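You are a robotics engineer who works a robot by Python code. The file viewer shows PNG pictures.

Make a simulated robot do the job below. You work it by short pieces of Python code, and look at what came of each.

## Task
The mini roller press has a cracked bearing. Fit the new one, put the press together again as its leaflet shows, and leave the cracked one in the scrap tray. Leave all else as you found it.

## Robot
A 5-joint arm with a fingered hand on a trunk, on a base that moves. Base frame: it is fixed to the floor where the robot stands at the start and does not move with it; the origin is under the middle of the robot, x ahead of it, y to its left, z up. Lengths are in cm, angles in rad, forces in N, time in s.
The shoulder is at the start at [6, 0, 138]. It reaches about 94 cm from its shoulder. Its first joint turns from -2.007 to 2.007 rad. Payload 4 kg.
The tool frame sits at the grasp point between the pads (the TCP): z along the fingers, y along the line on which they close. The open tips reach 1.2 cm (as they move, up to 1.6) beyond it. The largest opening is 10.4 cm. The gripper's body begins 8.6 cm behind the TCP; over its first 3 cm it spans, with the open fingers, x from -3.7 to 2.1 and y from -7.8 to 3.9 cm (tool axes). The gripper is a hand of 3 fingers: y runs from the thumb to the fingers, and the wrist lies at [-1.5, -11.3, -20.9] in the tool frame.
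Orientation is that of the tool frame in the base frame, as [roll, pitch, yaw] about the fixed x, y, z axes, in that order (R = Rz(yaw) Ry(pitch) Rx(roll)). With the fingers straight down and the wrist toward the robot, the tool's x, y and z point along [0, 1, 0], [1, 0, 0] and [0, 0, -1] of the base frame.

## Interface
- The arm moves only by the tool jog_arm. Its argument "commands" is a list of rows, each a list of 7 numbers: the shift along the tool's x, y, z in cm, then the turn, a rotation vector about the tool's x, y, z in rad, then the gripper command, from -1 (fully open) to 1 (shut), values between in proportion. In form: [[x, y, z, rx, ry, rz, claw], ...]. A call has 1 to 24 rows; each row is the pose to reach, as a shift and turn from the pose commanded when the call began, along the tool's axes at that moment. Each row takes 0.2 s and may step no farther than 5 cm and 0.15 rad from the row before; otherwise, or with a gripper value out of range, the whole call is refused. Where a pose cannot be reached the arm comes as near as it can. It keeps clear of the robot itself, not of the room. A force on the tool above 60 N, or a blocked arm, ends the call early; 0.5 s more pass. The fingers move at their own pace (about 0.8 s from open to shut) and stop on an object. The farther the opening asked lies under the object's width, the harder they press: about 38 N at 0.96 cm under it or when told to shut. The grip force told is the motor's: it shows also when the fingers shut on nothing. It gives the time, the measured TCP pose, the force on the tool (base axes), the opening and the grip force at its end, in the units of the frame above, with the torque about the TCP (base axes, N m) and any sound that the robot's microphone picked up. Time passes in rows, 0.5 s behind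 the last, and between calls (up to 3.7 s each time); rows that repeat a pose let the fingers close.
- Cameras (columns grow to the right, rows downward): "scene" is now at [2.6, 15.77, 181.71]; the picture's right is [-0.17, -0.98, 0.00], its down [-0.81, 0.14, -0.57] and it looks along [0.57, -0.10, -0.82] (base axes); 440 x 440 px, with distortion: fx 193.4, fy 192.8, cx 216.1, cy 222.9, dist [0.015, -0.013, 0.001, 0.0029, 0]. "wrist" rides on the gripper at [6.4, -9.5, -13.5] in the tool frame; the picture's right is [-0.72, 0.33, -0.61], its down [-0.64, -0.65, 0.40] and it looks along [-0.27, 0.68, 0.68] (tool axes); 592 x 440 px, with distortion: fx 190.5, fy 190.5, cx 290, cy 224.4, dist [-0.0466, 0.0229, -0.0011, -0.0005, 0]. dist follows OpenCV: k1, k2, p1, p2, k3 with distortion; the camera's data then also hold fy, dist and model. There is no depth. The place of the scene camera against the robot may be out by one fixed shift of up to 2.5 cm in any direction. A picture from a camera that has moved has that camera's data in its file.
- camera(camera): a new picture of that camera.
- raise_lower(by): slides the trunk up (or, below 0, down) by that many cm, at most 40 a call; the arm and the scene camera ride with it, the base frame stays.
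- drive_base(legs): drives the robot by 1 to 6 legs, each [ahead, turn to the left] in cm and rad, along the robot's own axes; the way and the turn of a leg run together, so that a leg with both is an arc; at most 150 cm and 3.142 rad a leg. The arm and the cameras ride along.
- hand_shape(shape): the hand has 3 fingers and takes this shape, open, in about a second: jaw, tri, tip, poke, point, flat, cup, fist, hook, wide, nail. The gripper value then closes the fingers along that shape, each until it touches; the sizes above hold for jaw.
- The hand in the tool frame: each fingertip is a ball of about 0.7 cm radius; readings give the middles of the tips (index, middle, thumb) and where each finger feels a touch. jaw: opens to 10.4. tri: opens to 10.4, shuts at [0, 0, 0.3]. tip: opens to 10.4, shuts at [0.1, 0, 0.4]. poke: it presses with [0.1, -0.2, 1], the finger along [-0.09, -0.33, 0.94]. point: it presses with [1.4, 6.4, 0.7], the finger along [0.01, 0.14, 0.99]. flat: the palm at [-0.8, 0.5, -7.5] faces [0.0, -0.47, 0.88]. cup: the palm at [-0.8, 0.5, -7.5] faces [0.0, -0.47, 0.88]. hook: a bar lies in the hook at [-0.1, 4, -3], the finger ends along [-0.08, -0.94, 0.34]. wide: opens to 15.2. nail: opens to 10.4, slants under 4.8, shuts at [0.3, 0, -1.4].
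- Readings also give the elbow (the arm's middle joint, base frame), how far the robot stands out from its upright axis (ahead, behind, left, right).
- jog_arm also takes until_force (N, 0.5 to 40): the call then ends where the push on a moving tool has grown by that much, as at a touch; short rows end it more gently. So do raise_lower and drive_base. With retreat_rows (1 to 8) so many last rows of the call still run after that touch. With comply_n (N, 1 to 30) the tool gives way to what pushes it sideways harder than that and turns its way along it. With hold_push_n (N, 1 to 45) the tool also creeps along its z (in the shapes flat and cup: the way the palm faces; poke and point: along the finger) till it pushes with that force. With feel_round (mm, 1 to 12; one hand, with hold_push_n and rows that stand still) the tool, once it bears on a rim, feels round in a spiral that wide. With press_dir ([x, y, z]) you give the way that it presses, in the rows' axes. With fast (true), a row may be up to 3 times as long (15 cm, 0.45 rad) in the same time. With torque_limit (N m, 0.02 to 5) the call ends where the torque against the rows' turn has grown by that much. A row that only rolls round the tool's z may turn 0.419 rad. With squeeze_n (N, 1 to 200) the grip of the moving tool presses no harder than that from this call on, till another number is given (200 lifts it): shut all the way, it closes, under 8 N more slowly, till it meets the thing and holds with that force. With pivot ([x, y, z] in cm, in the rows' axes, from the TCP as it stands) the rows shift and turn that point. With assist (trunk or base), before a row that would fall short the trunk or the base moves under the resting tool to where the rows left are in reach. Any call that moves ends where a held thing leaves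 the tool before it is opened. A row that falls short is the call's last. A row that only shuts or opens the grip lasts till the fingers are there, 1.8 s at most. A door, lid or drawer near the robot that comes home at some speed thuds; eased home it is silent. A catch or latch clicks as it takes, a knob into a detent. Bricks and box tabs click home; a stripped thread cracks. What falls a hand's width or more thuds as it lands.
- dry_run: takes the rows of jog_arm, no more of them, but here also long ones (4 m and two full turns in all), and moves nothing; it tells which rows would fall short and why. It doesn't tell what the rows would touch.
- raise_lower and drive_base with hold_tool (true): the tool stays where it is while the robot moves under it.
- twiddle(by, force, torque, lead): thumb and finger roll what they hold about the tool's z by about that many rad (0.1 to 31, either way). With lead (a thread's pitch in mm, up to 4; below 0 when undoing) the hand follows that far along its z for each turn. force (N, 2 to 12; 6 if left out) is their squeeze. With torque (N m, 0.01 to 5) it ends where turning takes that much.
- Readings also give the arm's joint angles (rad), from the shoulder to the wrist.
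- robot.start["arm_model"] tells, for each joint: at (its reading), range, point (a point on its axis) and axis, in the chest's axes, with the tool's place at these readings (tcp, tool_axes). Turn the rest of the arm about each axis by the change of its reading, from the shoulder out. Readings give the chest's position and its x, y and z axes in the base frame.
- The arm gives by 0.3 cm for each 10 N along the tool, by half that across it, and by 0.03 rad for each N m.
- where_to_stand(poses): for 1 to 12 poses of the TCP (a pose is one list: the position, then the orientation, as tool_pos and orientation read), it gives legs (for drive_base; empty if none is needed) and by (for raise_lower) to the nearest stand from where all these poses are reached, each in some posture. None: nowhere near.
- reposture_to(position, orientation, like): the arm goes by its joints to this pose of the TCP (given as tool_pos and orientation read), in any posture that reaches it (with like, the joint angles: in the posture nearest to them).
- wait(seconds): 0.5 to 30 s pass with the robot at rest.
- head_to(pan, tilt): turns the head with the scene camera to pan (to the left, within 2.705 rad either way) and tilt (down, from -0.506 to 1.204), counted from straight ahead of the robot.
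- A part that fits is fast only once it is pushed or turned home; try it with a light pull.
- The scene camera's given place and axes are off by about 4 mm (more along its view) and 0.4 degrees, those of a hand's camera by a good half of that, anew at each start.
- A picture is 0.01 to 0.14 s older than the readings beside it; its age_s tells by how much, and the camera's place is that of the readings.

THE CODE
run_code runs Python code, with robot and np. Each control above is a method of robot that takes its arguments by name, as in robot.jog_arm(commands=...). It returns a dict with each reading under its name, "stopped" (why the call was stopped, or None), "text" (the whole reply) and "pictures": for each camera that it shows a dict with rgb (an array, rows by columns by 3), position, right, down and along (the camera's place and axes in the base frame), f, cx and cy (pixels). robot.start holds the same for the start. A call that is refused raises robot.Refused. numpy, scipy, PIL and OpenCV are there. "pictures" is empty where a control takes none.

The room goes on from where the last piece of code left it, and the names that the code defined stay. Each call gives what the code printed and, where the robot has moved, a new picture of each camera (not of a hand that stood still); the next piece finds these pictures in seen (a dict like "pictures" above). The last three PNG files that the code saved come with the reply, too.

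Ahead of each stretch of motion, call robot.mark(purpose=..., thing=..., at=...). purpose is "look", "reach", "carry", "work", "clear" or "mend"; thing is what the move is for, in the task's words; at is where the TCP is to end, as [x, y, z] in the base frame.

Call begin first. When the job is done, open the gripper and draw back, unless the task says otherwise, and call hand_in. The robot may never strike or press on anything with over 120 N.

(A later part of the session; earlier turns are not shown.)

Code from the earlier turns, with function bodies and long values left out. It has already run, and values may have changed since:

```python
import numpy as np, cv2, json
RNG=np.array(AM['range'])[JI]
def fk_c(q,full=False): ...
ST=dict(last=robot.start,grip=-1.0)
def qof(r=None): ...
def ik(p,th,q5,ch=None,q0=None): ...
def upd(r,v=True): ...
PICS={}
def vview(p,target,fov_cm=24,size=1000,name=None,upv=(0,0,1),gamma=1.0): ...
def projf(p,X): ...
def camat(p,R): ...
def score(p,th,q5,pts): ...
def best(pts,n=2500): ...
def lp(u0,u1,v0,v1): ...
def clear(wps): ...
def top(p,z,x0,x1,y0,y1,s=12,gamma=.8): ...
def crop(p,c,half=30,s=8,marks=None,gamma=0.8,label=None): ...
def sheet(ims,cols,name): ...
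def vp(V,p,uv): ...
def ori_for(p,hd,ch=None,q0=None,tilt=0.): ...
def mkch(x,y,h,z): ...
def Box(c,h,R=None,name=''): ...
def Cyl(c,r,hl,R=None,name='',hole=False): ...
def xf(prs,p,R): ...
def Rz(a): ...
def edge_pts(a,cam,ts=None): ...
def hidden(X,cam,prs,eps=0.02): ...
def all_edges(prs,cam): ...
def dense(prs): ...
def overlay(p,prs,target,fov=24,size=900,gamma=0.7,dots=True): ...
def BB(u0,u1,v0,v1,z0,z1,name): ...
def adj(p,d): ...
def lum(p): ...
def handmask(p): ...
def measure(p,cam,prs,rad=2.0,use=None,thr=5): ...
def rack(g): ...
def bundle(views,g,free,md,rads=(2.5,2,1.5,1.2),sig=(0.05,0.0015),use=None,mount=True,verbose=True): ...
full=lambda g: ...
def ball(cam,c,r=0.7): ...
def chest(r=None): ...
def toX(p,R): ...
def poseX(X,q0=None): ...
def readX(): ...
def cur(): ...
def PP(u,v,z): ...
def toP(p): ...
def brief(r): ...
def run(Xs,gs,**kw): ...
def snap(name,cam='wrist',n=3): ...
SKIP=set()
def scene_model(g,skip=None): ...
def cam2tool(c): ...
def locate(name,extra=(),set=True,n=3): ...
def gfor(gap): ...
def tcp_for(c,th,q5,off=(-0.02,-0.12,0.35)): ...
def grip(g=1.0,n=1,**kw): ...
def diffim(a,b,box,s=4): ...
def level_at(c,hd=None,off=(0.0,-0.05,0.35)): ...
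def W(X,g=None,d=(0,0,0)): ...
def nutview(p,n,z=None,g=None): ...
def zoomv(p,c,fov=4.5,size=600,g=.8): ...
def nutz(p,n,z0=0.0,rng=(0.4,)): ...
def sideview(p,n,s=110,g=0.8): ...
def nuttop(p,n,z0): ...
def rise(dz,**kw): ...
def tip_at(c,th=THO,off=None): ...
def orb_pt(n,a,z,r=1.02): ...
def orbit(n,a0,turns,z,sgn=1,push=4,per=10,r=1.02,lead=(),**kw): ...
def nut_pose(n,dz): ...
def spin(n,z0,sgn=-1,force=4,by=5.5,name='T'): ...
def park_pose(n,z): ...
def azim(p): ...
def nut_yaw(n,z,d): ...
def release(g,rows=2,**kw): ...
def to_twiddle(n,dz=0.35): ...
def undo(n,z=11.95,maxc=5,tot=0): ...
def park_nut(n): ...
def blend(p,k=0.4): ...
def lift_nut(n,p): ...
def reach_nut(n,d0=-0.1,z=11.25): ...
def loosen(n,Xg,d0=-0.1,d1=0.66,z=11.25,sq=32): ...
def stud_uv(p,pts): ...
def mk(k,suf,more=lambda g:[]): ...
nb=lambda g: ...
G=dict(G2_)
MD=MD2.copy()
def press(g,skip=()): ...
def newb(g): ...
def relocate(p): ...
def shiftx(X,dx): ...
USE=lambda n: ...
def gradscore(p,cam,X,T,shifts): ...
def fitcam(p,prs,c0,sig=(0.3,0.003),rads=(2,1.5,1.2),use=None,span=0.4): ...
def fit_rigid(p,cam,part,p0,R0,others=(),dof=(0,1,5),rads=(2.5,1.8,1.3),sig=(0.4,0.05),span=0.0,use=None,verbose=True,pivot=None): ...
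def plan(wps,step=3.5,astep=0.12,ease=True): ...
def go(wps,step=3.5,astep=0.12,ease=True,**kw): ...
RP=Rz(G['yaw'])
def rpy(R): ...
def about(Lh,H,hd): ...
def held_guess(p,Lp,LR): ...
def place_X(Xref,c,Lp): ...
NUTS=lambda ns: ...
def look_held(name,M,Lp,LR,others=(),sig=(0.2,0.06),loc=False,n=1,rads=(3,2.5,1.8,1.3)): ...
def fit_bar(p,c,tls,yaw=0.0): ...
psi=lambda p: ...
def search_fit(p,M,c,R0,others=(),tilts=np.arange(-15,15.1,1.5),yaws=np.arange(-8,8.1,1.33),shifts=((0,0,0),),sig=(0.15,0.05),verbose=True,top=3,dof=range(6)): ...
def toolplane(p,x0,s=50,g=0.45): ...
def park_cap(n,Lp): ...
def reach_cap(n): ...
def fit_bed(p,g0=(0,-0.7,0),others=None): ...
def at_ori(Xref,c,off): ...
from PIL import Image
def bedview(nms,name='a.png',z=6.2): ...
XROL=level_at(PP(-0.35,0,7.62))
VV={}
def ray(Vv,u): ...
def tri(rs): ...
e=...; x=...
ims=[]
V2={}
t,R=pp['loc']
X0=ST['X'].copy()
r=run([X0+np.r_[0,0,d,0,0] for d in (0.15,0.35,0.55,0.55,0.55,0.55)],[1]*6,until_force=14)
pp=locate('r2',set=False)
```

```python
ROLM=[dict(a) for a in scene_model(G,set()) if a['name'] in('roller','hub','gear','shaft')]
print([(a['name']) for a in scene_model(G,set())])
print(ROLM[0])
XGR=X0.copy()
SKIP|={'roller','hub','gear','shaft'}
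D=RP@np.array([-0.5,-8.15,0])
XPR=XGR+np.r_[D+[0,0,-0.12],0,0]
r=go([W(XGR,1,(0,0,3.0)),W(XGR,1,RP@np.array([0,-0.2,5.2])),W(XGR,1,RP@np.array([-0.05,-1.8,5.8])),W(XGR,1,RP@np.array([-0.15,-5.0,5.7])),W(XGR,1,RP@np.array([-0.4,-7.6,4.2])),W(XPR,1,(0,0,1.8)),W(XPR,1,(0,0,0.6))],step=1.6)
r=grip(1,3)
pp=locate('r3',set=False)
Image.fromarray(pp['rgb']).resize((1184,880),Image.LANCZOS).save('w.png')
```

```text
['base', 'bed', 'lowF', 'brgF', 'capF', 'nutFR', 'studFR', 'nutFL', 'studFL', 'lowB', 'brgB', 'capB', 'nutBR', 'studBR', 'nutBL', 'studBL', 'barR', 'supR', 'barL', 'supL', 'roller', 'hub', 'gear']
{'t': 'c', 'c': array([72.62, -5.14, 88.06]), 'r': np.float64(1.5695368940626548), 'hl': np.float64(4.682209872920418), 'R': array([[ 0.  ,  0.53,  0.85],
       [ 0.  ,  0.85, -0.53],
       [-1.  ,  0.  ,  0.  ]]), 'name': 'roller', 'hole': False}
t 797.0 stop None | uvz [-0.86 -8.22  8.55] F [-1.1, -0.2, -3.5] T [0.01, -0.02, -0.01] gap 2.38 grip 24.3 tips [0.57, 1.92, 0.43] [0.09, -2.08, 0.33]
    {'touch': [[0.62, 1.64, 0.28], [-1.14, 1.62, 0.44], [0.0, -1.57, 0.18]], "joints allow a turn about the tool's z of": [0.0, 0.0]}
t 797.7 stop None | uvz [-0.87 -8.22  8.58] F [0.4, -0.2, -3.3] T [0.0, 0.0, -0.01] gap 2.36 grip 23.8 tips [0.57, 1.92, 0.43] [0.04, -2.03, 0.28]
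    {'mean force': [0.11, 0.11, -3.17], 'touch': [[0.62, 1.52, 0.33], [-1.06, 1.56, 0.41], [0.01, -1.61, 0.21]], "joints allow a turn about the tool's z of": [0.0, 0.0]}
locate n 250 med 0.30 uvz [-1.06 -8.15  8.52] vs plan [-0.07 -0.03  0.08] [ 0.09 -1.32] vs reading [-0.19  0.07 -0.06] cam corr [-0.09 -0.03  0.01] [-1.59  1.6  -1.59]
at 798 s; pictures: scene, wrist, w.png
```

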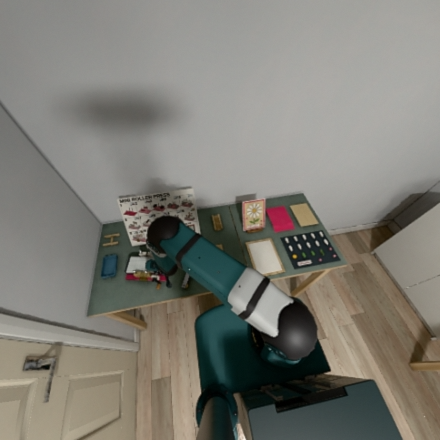

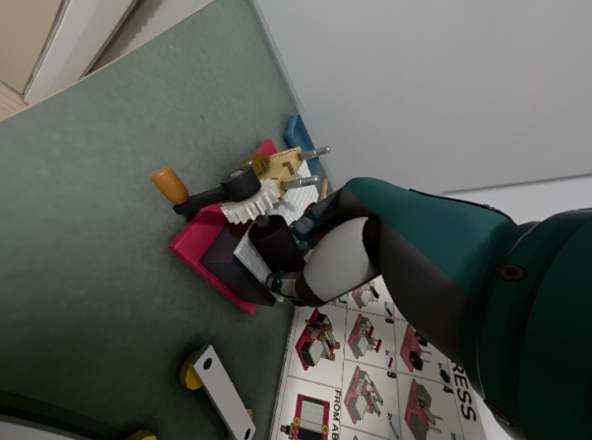

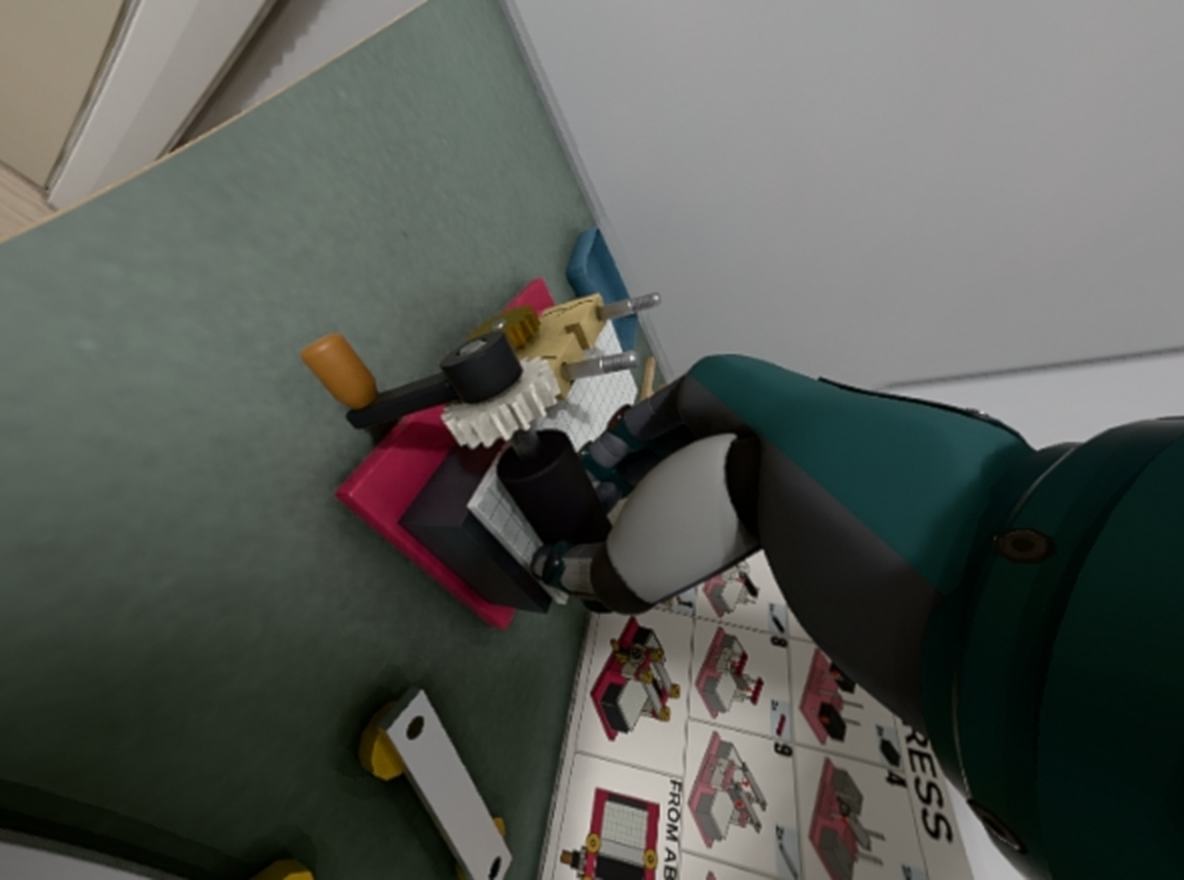

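```python
X0=ST['X'].copy()
Xs=[X0+np.r_[0,0,-d,0,0] for d in (0.25,0.45,0.6,0.72,0.84,0.96,1.08)]
r=run(Xs,[1]*len(Xs),until_force=4)
r=grip(1,4)
pp=locate('r4',set=False)
```

```text
t 799.6 stop stopped in row 7: the force on the tool changed by as much as was asked; the commanded pose now lies on the row's line, as far along as the tool got | uvz [-0.74 -8.24  7.8 ] F [0.2, 0.0, -0.3] T [-0.04, 0.01, 0.0] gap 2.36 grip 24.1 tips [0.57, 1.92, 0.43] [0.04, -2.03, 0.28]
    {'touch': [[0.6, 1.49, 0.29], [-1.12, 1.58, 0.41], [-0.08, -1.64, 0.23]], "joints allow a turn about the tool's z of": [0.0, 0.0], 'stopped in row 7': "the force on the tool changed by as much as was asked; the commanded pose now lies on the row's line, as far along as the tool got"}
t 800.4 stop None | uvz [-0.96 -8.36  7.67] F [-0.2, 0.3, -2.1] T [0.01, -0.02, -0.03] gap 2.36 grip 24.1 tips [0.57, 1.92, 0.43] [0.04, -2.03, 0.28]
    {'mean force': [-0.36, -0.1, -2.2], 'touch': [[0.64, 1.49, 0.3], [-1.1, 1.57, 0.43], [-0.09, -1.57, 0.24]], "joints allow a turn about the tool's z of": [0.0, 0.0]}
locate n 232 med 0.26 uvz [-1.03 -8.26  7.72] vs plan [-0.29 -0.02 -0.08] [0.4  2.55] vs reading [-0.07  0.1   0.05] cam corr [-0.08 -0.01 -0.03] [-1.97  1.33 -1.95]
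at 801 s; pictures: scene, wrist
```

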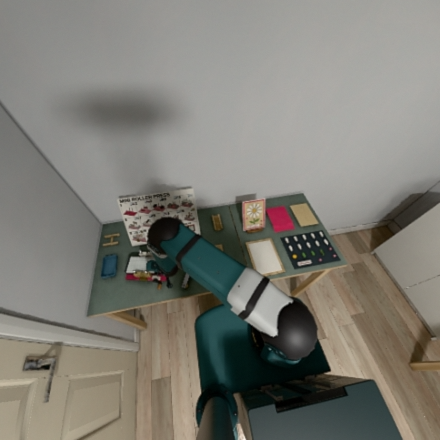

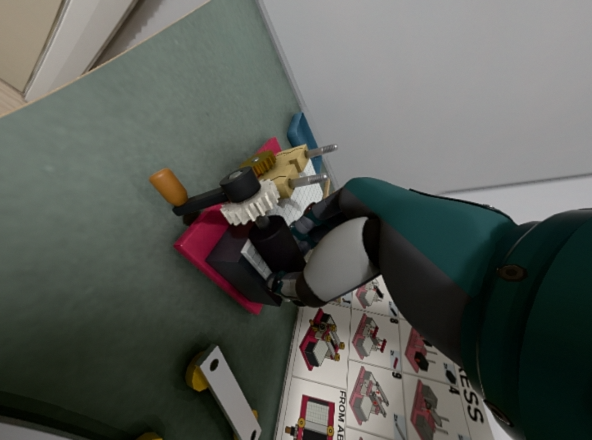

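```python
X0=ST['X']+np.r_[0,0,-0.1,0,0]
robot.mark(purpose='clear',thing='upper roller',at=list(X0[:3]+[0,0,3]))
r=run([X0,X0,X0],[1,1,1])
XPR=X0.copy()
r=grip(0.22,6)
def rollpos(p,c0,ang=0):
    M=[Cyl([0,0,0],G['rr'],G['ru'],name='roller')]
    return None
ps=[]
for k in range(4):
    p=snap('r5_%d'%k,n=1);ps.append(p)
pp=locate('r5',set=False)
sheet([crop(p,(215,205),75,3) for p in [PICS['r4']]+ps+[pp]],3,'a.png')
```

```text
t 801.2 stop None | uvz [-0.93 -8.34  7.63] F [-0.2, -0.6, 2.3] T [-0.04, -0.05, 0.03] gap 2.36 grip 23.6 tips [0.57, 1.92, 0.43] [-0.09, -2.06, 0.31]
    {'mean force': [0.04, -0.02, 1.39], 'touch': [[0.61, 1.53, 0.22], [-1.13, 1.64, 0.43], [-0.11, -1.64, 0.2]], "joints allow a turn about the tool's z of": [0.0, 0.0]}
t 804.0 stop None | uvz [-0.95 -8.33  7.71] F [0.4, -0.6, 0.0] T [0.07, -0.01, -0.02] gap 4.13 grip 0.1 tips [0.6, 2.73, 0.47] [-0.01, -2.75, 0.35]
    {'mean force': [-0.08, 0.22, -0.4], "joints allow a turn about the tool's z of": [0.0, 0.0]}
locate n 234 med 0.26 uvz [-1.02 -8.21  7.74] vs plan [-0.28  0.03  0.04] [0.72 4.37] vs reading [-0.07  0.11  0.03] cam corr [-0.08 -0.01 -0.01] [-2.34  0.95 -0.78]
at 804 s; pictures: scene, wrist, a.png
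```

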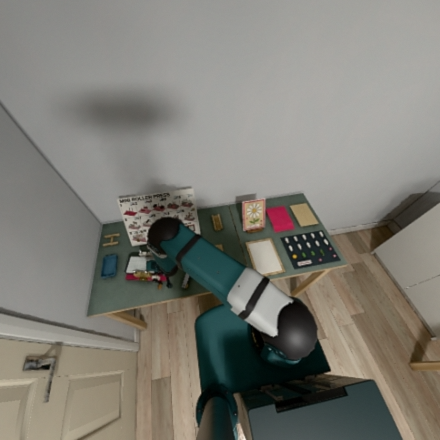

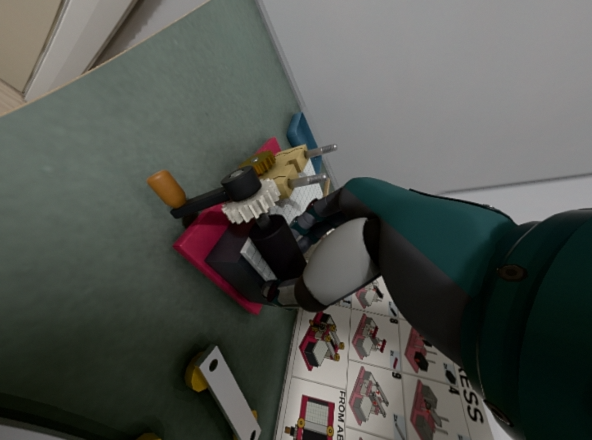

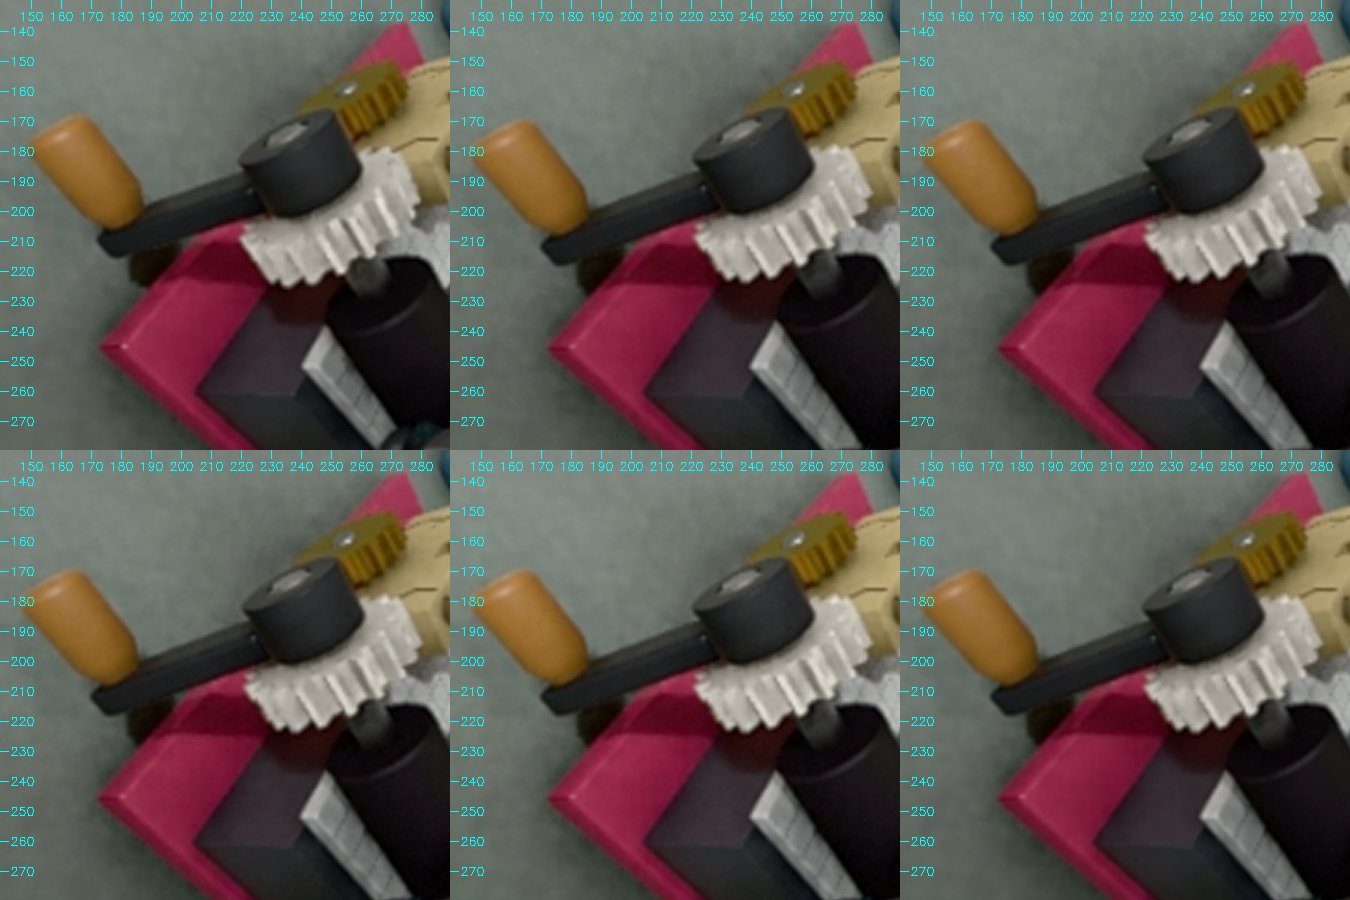

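```python
p=snap('r6',n=3)
print(np.abs(p['rgb'].astype(float)-PICS['r5']['rgb'])[160:230,140:290].mean())
print(RNG)
XBG=level_at(PP(-5.585-0.2,0,7.3));print(XBG,toP(XBG[:3]))
RBG=poseX(XBG)[1];print(RP.T@RBG)
LRB=RBG.T@RP
TR=np.array([85.3,14,81.3])
c0,A0=chest()
for hd in (15,5,0,-5,-10,-15,-18,-22):
    try:
        th,q5,ok,ph,q=ori_for(TR,np.radians(hd),q0=qof())
    except Exception as e:
        print(hd,e);continue
    for dz in (0,-10,-20):
        q,ok=ik(TR,th,q5,ch=(c0+[0,0,dz],A0))
        if ok: break
    pc,Rc_=fk_c(q);R=A0@Rc_
    Rb=R@LRB
    print(hd,'th %.2f q5 %.2f'%(th,q5),ok,dz,q.round(2),'z',R[:,2].round(2),'y',R[:,1].round(2),'tilt',np.degrees(np.arccos(Rb[2,2])).round(0),'up',Rb[:,2].round(2))
```

```text
0.8468571428571429
[[-1.95  1.95]
 [-0.31  2.71]
 [ 0.03  2.57]
 [-2.01  2.01]
 [-3.    3.  ]]
[67.64 -1.93 87.8   2.4  -0.6 ] [-5.92  0.05  7.62]
[[-0.93 -0.    0.38]
 [-0.    1.    0.  ]
 [-0.38 -0.   -0.93]]
15 th 2.46 q5 0.36 False -20 [-0.91  1.69  0.21  0.56  0.36] z [-0.06  0.22 -0.97] y [ 0.97  0.26 -0.  ] tilt 35.0 up [ 0.15 -0.56  0.82]
5 th 2.41 q5 0.58 False -20 [-0.91  1.71  0.21  0.48  0.58] z [-0.03  0.37 -0.93] y [ 1.    0.09 -0.  ] tilt 44.0 up [ 0.06 -0.69  0.72]
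0 th 2.36 q5 0.70 False -20 [-0.91  1.72  0.21  0.42  0.7 ] z [-0.    0.45 -0.89] y [ 1.  0. -0.] tilt 49.0 up [ 0.   -0.76  0.65]
-5 th 2.30 q5 0.82 False -20 [-0.9   1.75  0.21  0.34  0.82] z [ 0.05  0.54 -0.84] y [ 1.   -0.08 -0.  ] tilt 55.0 up [-0.07 -0.82  0.57]
-10 th 2.22 q5 0.96 False -20 [-0.9   1.78  0.21  0.23  0.96] z [ 0.11  0.64 -0.76] y [ 0.99 -0.17 -0.  ] tilt 63.0 up [-0.15 -0.88  0.46]
-15 th 2.10 q5 1.11 True -20 [-0.9   1.67  0.51 -0.08  1.11] z [ 0.2   0.75 -0.63] y [ 0.97 -0.25 -0.  ] tilt 73.0 up [-0.24 -0.92  0.29]
-18 th 1.99 q5 1.23 True -20 [-0.9   1.69  0.56 -0.26  1.23] z [ 0.26  0.82 -0.51] y [ 0.95 -0.31 -0.  ] tilt 82.0 up [-0.3  -0.94  0.15]
-22 th 1.50 q5 1.62 False -20 [-0.9   2.04  0.21 -0.75  1.62] z [0.37 0.93 0.08] y [ 0.93 -0.37  0.  ] tilt 117.0 up [-0.33 -0.83 -0.46]
at 804 s; pictures: none, as the robot has not moved
```

```python
blend(pp,0.5)
XPR=ST['X'].copy()
gB=(5.17-9.0)/5.18
X0=ST['X'].copy()
r=go([W(X0,0.1,(0,0,1.5)),W(X0,0.0,(0,0,3.6))],step=1.5,ease=False) if False else None
robot.mark(purpose='reach',thing='cracked bearing',at=list(XBG[:3]))
r=go([W(X0,0.12,(0,0,1.6)),W(X0,0.05,RP@np.array([0,0.1,3.8])),(PP(-2.6,-5.5,14.0),(X0[3]+XBG[3])/2,(X0[4]+XBG[4])/2,-0.4),W(XBG,gB,RP@np.array([0.8,-0.6,6.4])),W(XBG,gB,(0,0,4.6)),W(XBG,gB,(0,0,2.8))],step=2.0)
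print(r['fingertips'])
pp=locate('b0',set=False)
Image.fromarray(pp['rgb']).resize((1184,880),Image.LANCZOS).save('w.png')
t,R=pp['loc']
for tp in r['fingertips']: print(toP(t+R@np.array(tp)))
```

```text
t 806.4 stop None | uvz [-5.73  0.07 10.52] F [0.5, 0.2, -0.9] T [-0.02, -0.01, -0.01] gap 9.01 grip 0.0 tips [0.6, 5.21, 0.39] [0.0, -5.33, 0.29]
    {"joints allow a turn about the tool's z of": [0.0, 0.0]}
[[0.6, 5.21, 0.39], [-1.15, 5.16, 0.4], [0.0, -5.33, 0.29]]
locate n 268 med 0.28 uvz [-5.91  0.07 10.53] vs plan [-0.03  0.02  0.08] [6.03 4.23] vs reading [-0.18  0.    0.  ] cam corr [-0.09 -0.19 -0.08] [-1.03  0.55 -0.43]
[-6.3   5.28  9.91]
[-4.67  5.23 10.55]
[-5.82 -5.26 10.29]
at 806 s; pictures: scene, wrist, w.png
```

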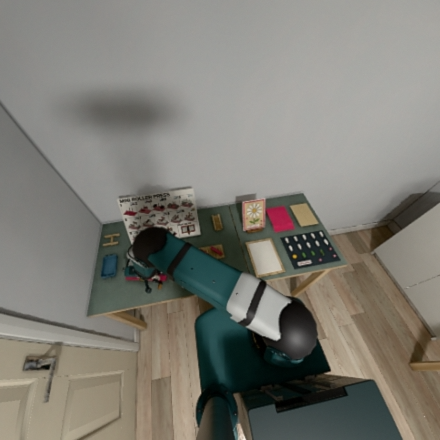

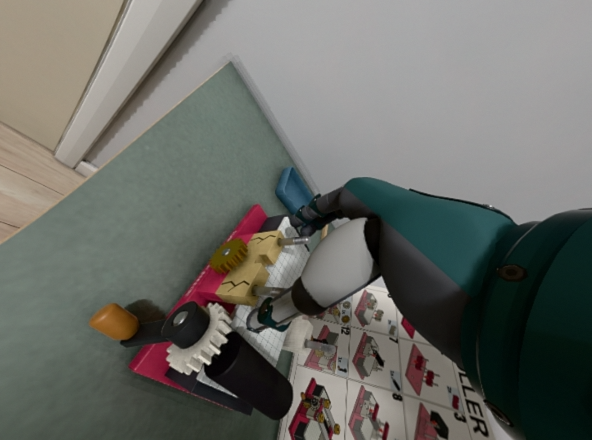

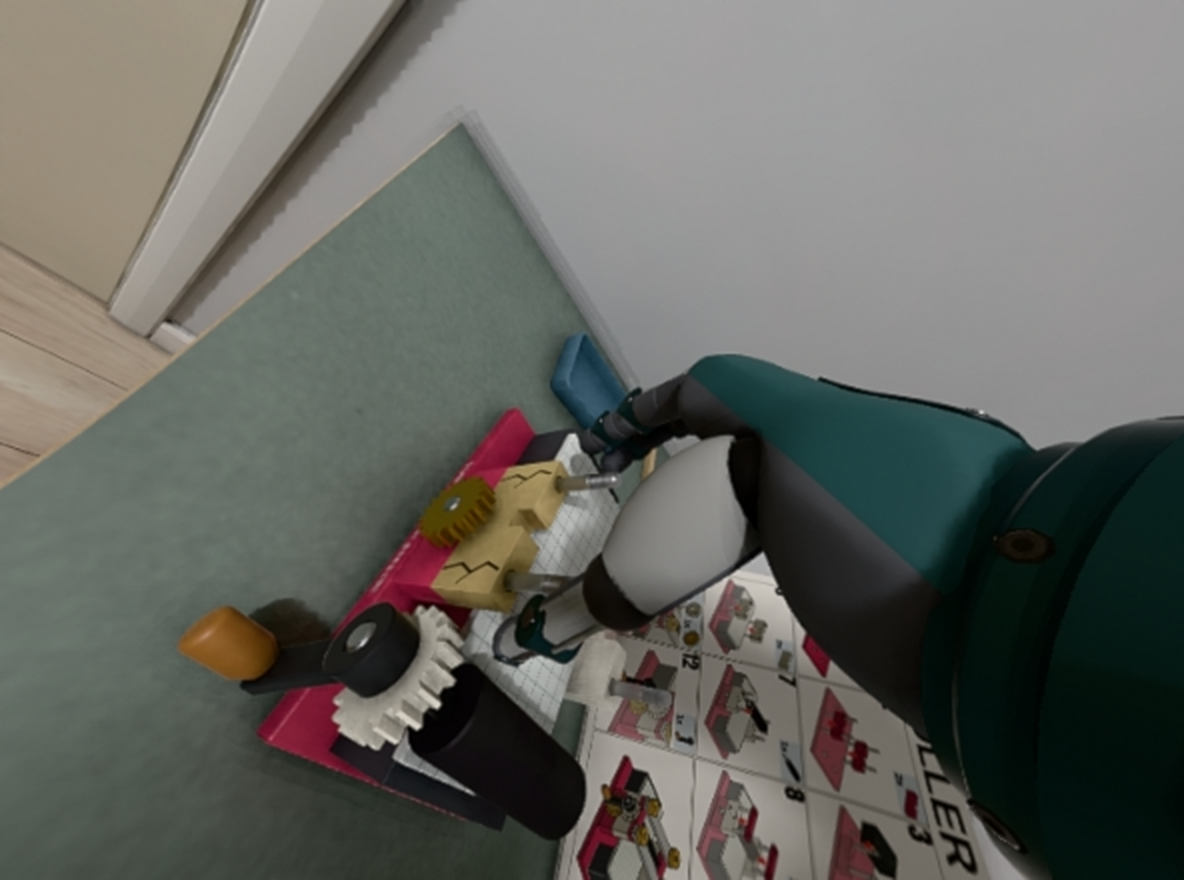

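```python
c_=PP(0,0,G['zr'])
ROL0=xf(xf(ROLM,-c_,np.eye(3)),np.zeros(3),RP.T)
print([ (a['name'],a['c'].round(2),a['r'],a['hl']) for a in ROL0])
oth=scene_model(G)
pr,Rr=search_fit(pp,ROL0,PP(-0.5,-8.2,7.77),RP,oth,tilts=[0],yaws=np.arange(-3,3.1,1.5),shifts=[(a,b,0) for a in (-.2,0,.2) for b in np.arange(-.6,.61,.15)],sig=(0.2,0.03))
c=dict(pp['cam']);c['rgb']=pp['rgb']
Image.fromarray(overlay(c,oth+xf(ROL0,pr,Rr),PP(-4,-4,7),20,1000)).save('a.png')
```

```text
[('roller', array([0., 0., 0.]), np.float64(1.5695368940626548), np.float64(4.682209872920418)), ('hub', array([-8.51, -0.  ,  0.  ]), np.float64(1.1557546803299517), np.float64(0.6976471619914189)), ('gear', array([-7.2,  0. ,  0. ]), 2.15, 0.3999999999999999)]
score 6.01 pos [ 67.92 -11.79  88.  ] uvz [-0.42 -8.13  7.82] rpy [  0.    -0.03 -36.56] rel. press [ 0.   -0.03 -4.23]
at 806 s; pictures: a.png
```

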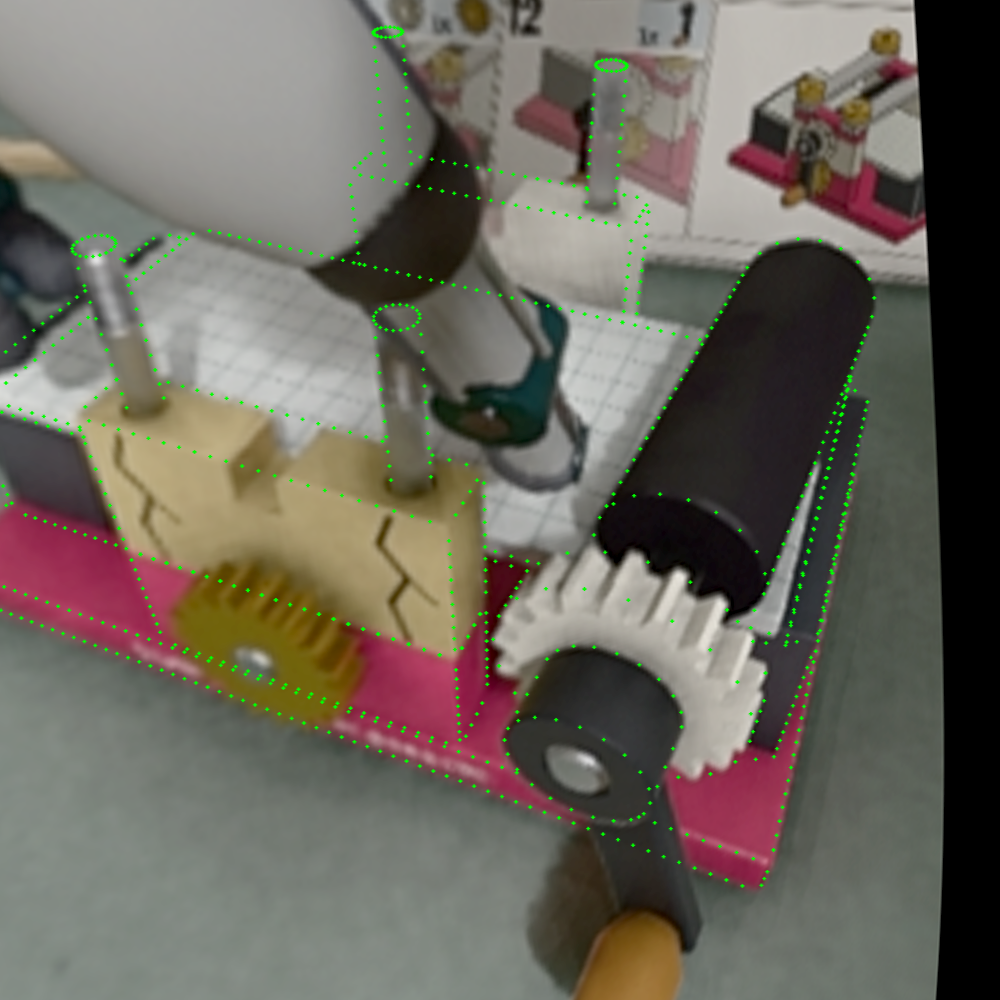

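```python
ROLP=(pr,Rr)
def extraR(): return xf(ROL0,*ROLP)
blend(pp,0.6)
XBG=level_at(PP(-5.585-0.24,0.03,7.5));print(toP(XBG[:3]))
g2=(5.17-8.55)/5.18
Xs=[XBG+np.r_[0,0,d,0,0] for d in (2.0,1.4,0.9,0.5,0.2,0,0)]
r=run(Xs,[gB,gB,g2,g2,g2,g2,g2],until_force=2.5)
print(r['fingertips'])
pp=locate('b1',extraR(),set=False)
Image.fromarray(pp['rgb']).resize((1184,880),Image.LANCZOS).save('w.png')
t,R=pp['loc']
for tp in r['fingertips']: print(toP(t+R@np.array(tp)))
```

```text
[-5.96  0.08  7.82]
t 808.1 stop stopped in row 5: the force on the tool changed by as much as was asked; the commanded pose now lies on the row's line, as far along as the tool got | uvz [-6.   -0.04  8.28] F [-1.2, -2.3, -0.3] T [-0.05, 0.03, 0.0] gap 8.28 grip 12.3 tips [0.62, 4.49, 0.5] [-0.04, -4.46, 0.41]
    {'touch': [[0.68, 4.16, 0.52], [-1.17, 4.01, 0.42], [0.03, -3.93, 0.23]], "joints allow a turn about the tool's z of": [0.0, 0.0], 'stopped in row 5': "the force on the tool changed by as much as was asked; the commanded pose now lies on the row's line, as far along as the tool got"}
[[0.62, 4.49, 0.5], [-1.06, 4.58, 0.4], [-0.04, -4.46, 0.41]]
locate n 328 med 0.22 uvz [-5.97  0.06  8.24] vs plan [ 0.03  0.1  -0.04] [ 1.15 -0.52] vs reading [ 0.03  0.1  -0.04] cam corr [-0.02  0.02  0.06] [ 2.12 -1.73  0.72]
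[-6.35  4.54  7.53]
[-4.83  4.63  8.26]
[-5.78 -4.41  7.88]
at 808 s; pictures: scene, wrist, w.png
```

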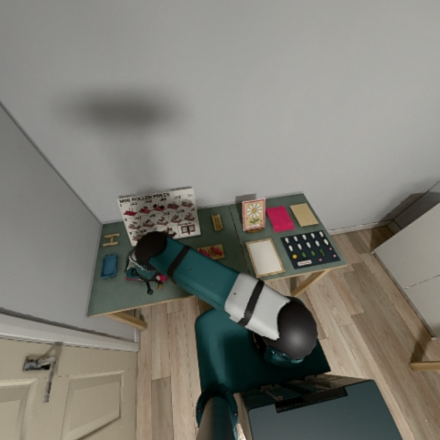

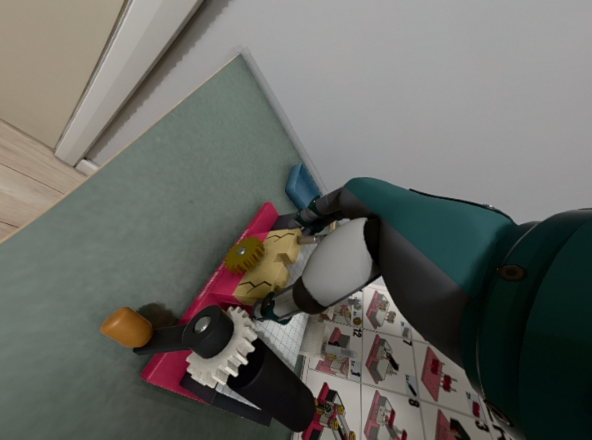

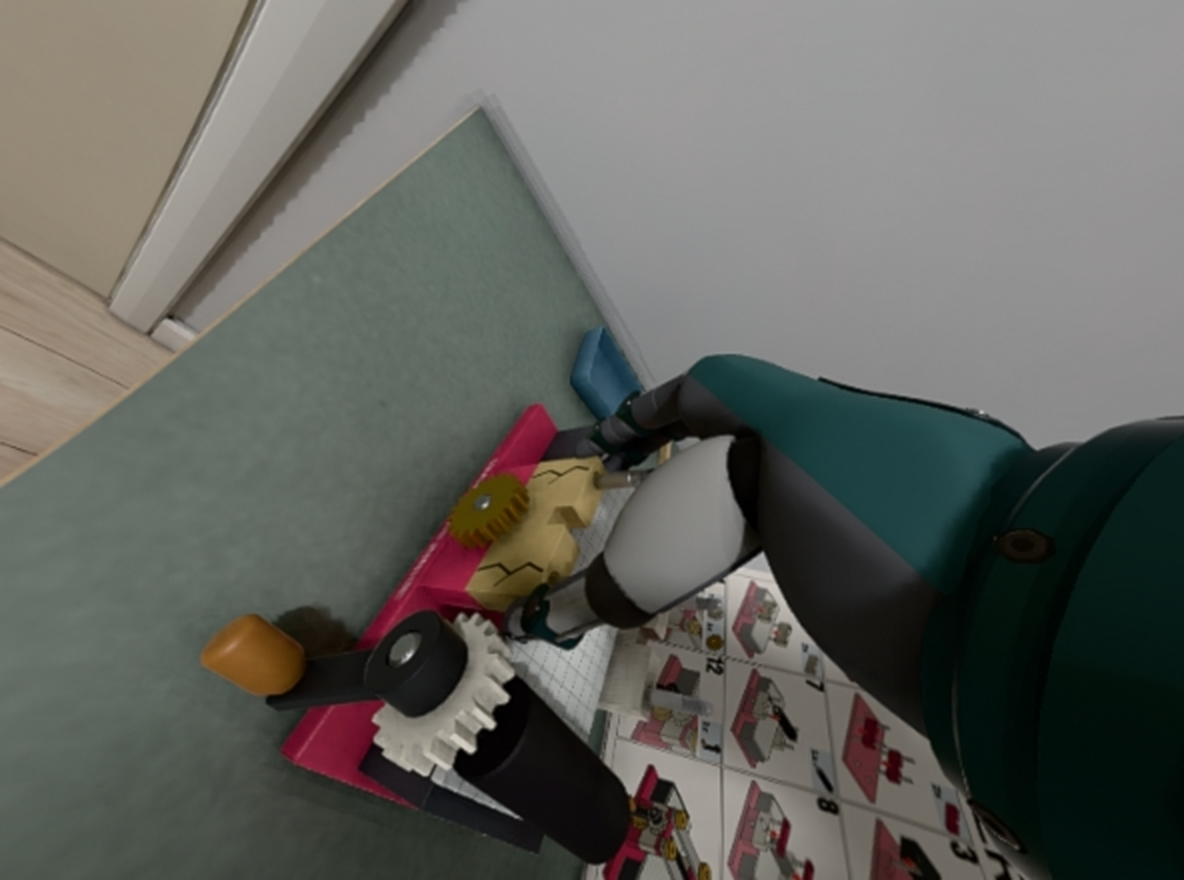

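```python
def Fp(r): 
    F=np.array(r.get('mean force',r['contact_force']),float);return RP.T@F
robot.mark(purpose='carry',thing='cracked bearing',at=[85.3,14,81.5])
X0=ST['X']+np.r_[RP@np.array([0,-0.03,0]),0,0]
r=run([X0]*4,[1]*4,squeeze_n=10);print(Fp(r),r['fingertips'])
XGB=X0.copy()
Xs=[X0+np.r_[0,0,d,0,0] for d in (0.2,0.5,0.8,1.1,1.1,1.1,1.1)]
r=run(Xs,[1]*len(Xs),until_force=6);print(Fp(r),r['fingertips'])
SKIP|={'brgF'}
pp=locate('b2',extraR(),set=False)
Image.fromarray(pp['rgb']).resize((1184,880),Image.LANCZOS).save('w.png')
```

```text
t 809.1 stop None | uvz [-5.86  0.09  8.29] F [-1.3, -2.9, -0.2] T [-0.01, 0.02, 0.02] gap 8.04 grip 10.2 tips [0.62, 4.49, 0.5] [0.02, -4.47, 0.35]
    {'mean force': [-0.5, -2.59, 0.13], 'touch': [[0.63, 4.03, 0.57], [-1.13, 4.04, 0.46], [0.06, -3.99, 0.25]], "joints allow a turn about the tool's z of": [0.0, 0.0]}
[ 0.96 -2.46  0.13] [[0.62, 4.49, 0.5], [-1.06, 4.58, 0.4], [0.02, -4.47, 0.35]]
t 810.7 stop None | uvz [-5.9   0.06  9.25] F [1.2, -2.4, -0.9] T [-0.01, 0.0, 0.02] gap 8.04 grip 10.6 tips [0.49, 4.48, 0.5] [-0.09, -4.48, 0.36]
    {'mean force': [1.26, -2.92, -1.41], 'touch': [[0.5, 3.93, 0.45], [-1.13, 3.9, 0.42], [-0.16, -3.94, 0.32]], "joints allow a turn about the tool's z of": [0.0, 0.0]}
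[ 2.63 -1.79 -1.41] [[0.49, 4.48, 0.5], [-1.06, 4.58, 0.4], [-0.09, -4.48, 0.36]]
locate n 331 med 0.26 uvz [-6.08  0.11  9.25] vs plan [-0.08  0.18 -0.13] [0.31 1.06] vs reading [-0.18  0.05  0.  ] cam corr [-0.11 -0.08 -0.05] [-0.93 -0.89  0.81]
at 811 s; pictures: scene, wrist, w.png
```

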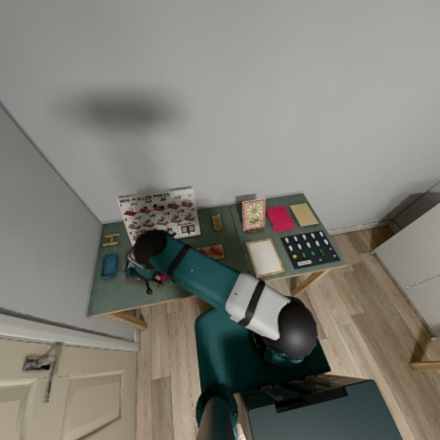

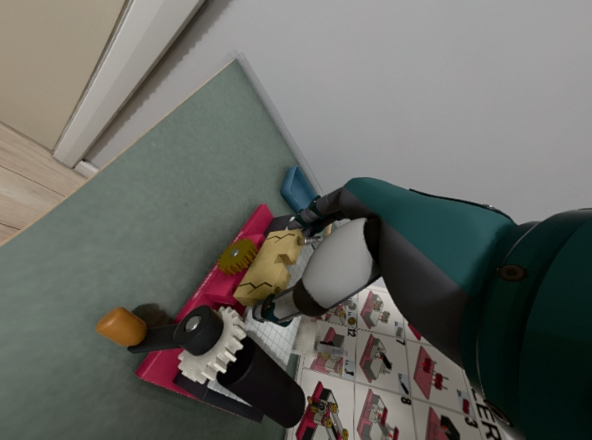

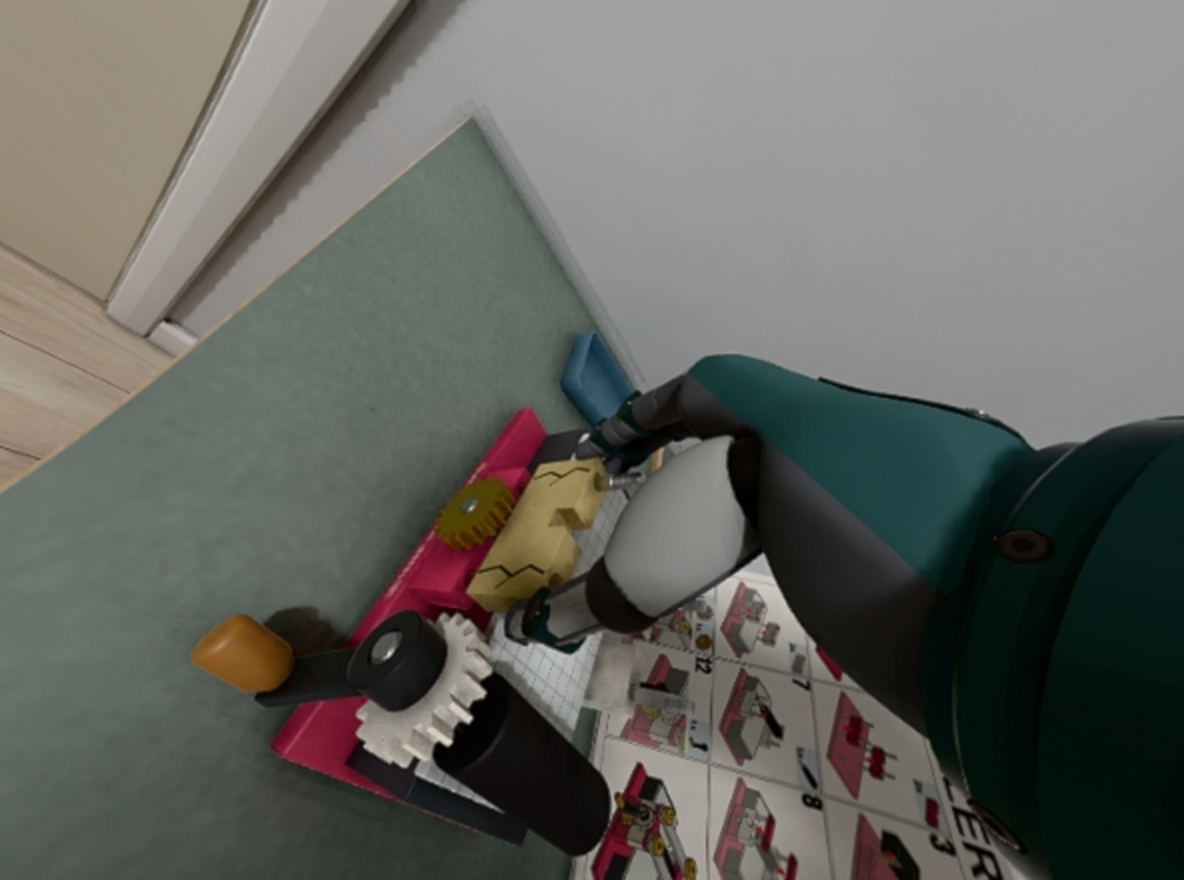

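```python
X0=ST['X']+np.r_[RP@np.array([0.12,-0.1,0]),0,0]
Xs=[X0+np.r_[0,0,d,0,0] for d in (0.2,0.6,1.1,1.6,2.1,2.6,3.0,3.0,3.0,3.0)]
r=run(Xs,[1]*len(Xs),until_force=6);print(Fp(r),r['fingertips'])
pp=locate('b3',extraR(),set=False)
BRGM=[BB(-G['tu'],G['tu'],-G['lv'],G['lv'],-1.92,1.92,'brg')]+[Cyl([0,t*G['sv'],0],G['rhole'],1.92,name='brghole',hole=True) for t in (-1,1)]
pb,Rb=search_fit(pp,BRGM,PP(-5.585,0,6.6+4.1),RP,scene_model(G),tilts=[-3,0,3],yaws=[-1,0,1],shifts=[(0,0,z) for z in (-.3,-.15,0,.15,.3)],sig=(0.2,0.04))
c=dict(pp['cam']);c['rgb']=pp['rgb']
Image.fromarray(overlay(c,scene_model(G)+xf(BRGM,pb,Rb),pb,14,900)).save('a.png')
```

```text
t 813.0 stop None | uvz [-5.9  -0.   12.49] F [1.2, -0.2, -1.3] T [-0.03, 0.0, 0.02] gap 7.69 grip 10.0 tips [0.64, 4.48, 0.37] [-0.05, -4.5, 0.3]
    {'mean force': [1.2, -1.0, -0.64], 'touch': [[0.54, 4.14, 0.37], [-0.97, 4.11, 0.33], [0.02, -3.91, 0.2]], "joints allow a turn about the tool's z of": [0.0, 0.0]}
[ 1.55 -0.2  -0.64] [[0.64, 4.48, 0.37], [-1.03, 4.59, 0.28], [-0.05, -4.5, 0.3]]
locate n 354 med 0.32 uvz [-5.96  0.05 12.43] vs plan [-0.08  0.21  0.04] [-0.6   0.79] vs reading [-0.07  0.05 -0.06] cam corr [-0.11  0.01  0.12] [ 1.81 -1.76  1.93]
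score 4.59 pos [68.01 -2.07 90.99] uvz [-5.53  0.13 10.82] rpy [  0.18  -1.49 -32.2 ] rel. press [ 0.18 -1.49  0.13]
at 813 s; pictures: scene, wrist, a.png
```

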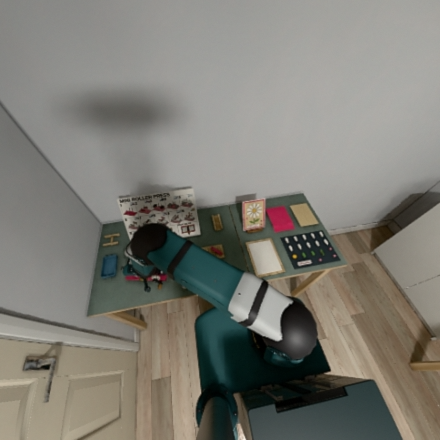

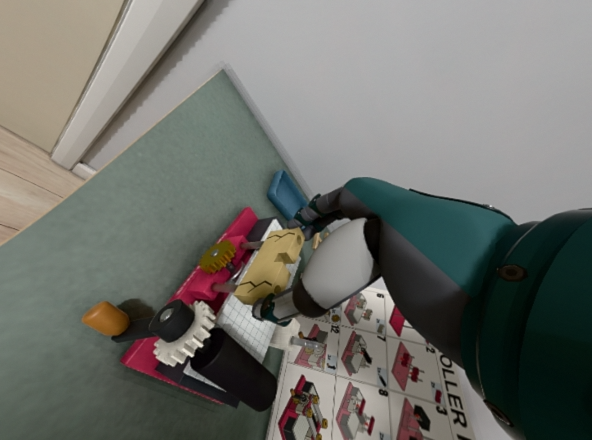

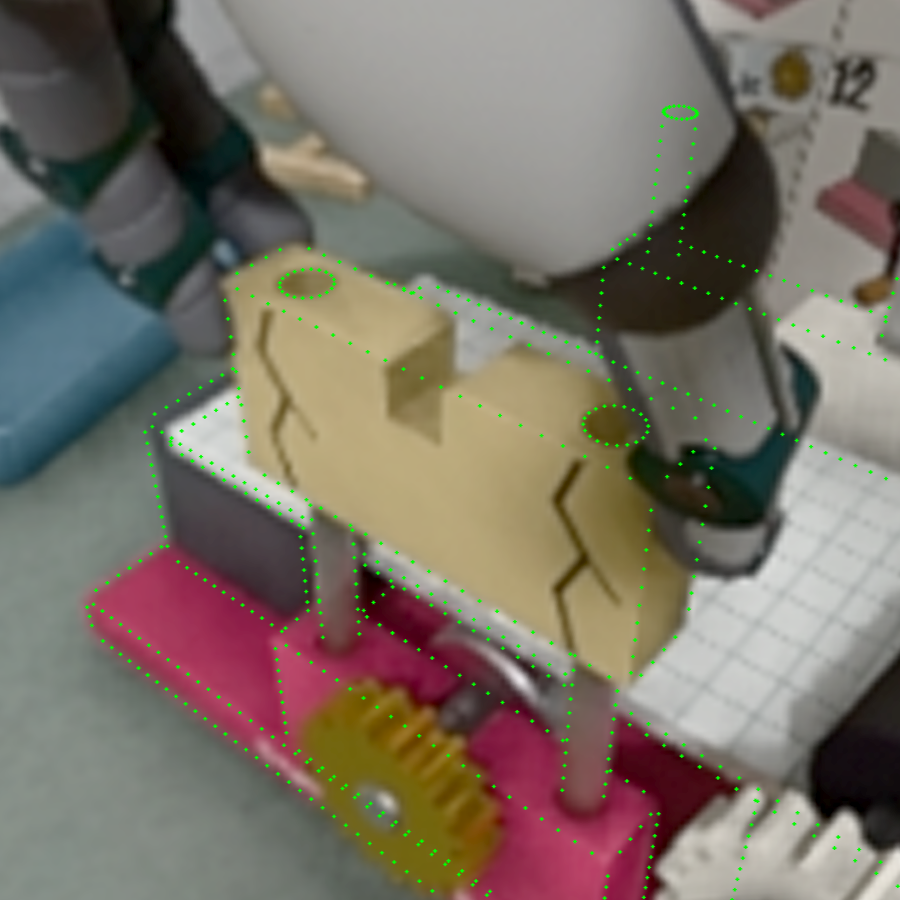

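```python
t,R=pp['loc'];LB=R.T@(pb-t);LRB=R.T@Rb;print(LB,LRB)
ims=[];V3={}
TC=np.array([85.3,14,81.5])
for nm in ('c0','c3','r0','b0','A1','D2','BL0','H3','TBL3'):
    p=PICS[nm];c=dict(p.get('cam',adj(p,MD)));c['rgb']=p['rgb']
    Vv=vview(c,TC,18,420,None,gamma=0.8);V3[nm]=Vv;im=Vv['rgb'].copy()
    cv2.putText(im,nm+str(toP(c['position']).round(0)),(5,15),0,.5,(255,255,255),1)
    for a in (-1,1):
        for b in (-1,1):
            X=np.array([85.3,14,82.2])+Rz(np.radians(-18))@np.array([a*6.75,b*3.5,0])
            u=projf(Vv,X[None])[0];cv2.drawMarker(im,(int(u[0]),int(u[1])),(0,255,0),0,9,1)
    ims.append(im)
sheet(ims,3,'a.png')
```

```text
[0.2  0.09 1.66] [[-0.94  0.   -0.35]
 [ 0.    1.   -0.  ]
 [ 0.35 -0.   -0.94]]
at 813 s; pictures: a.png
```

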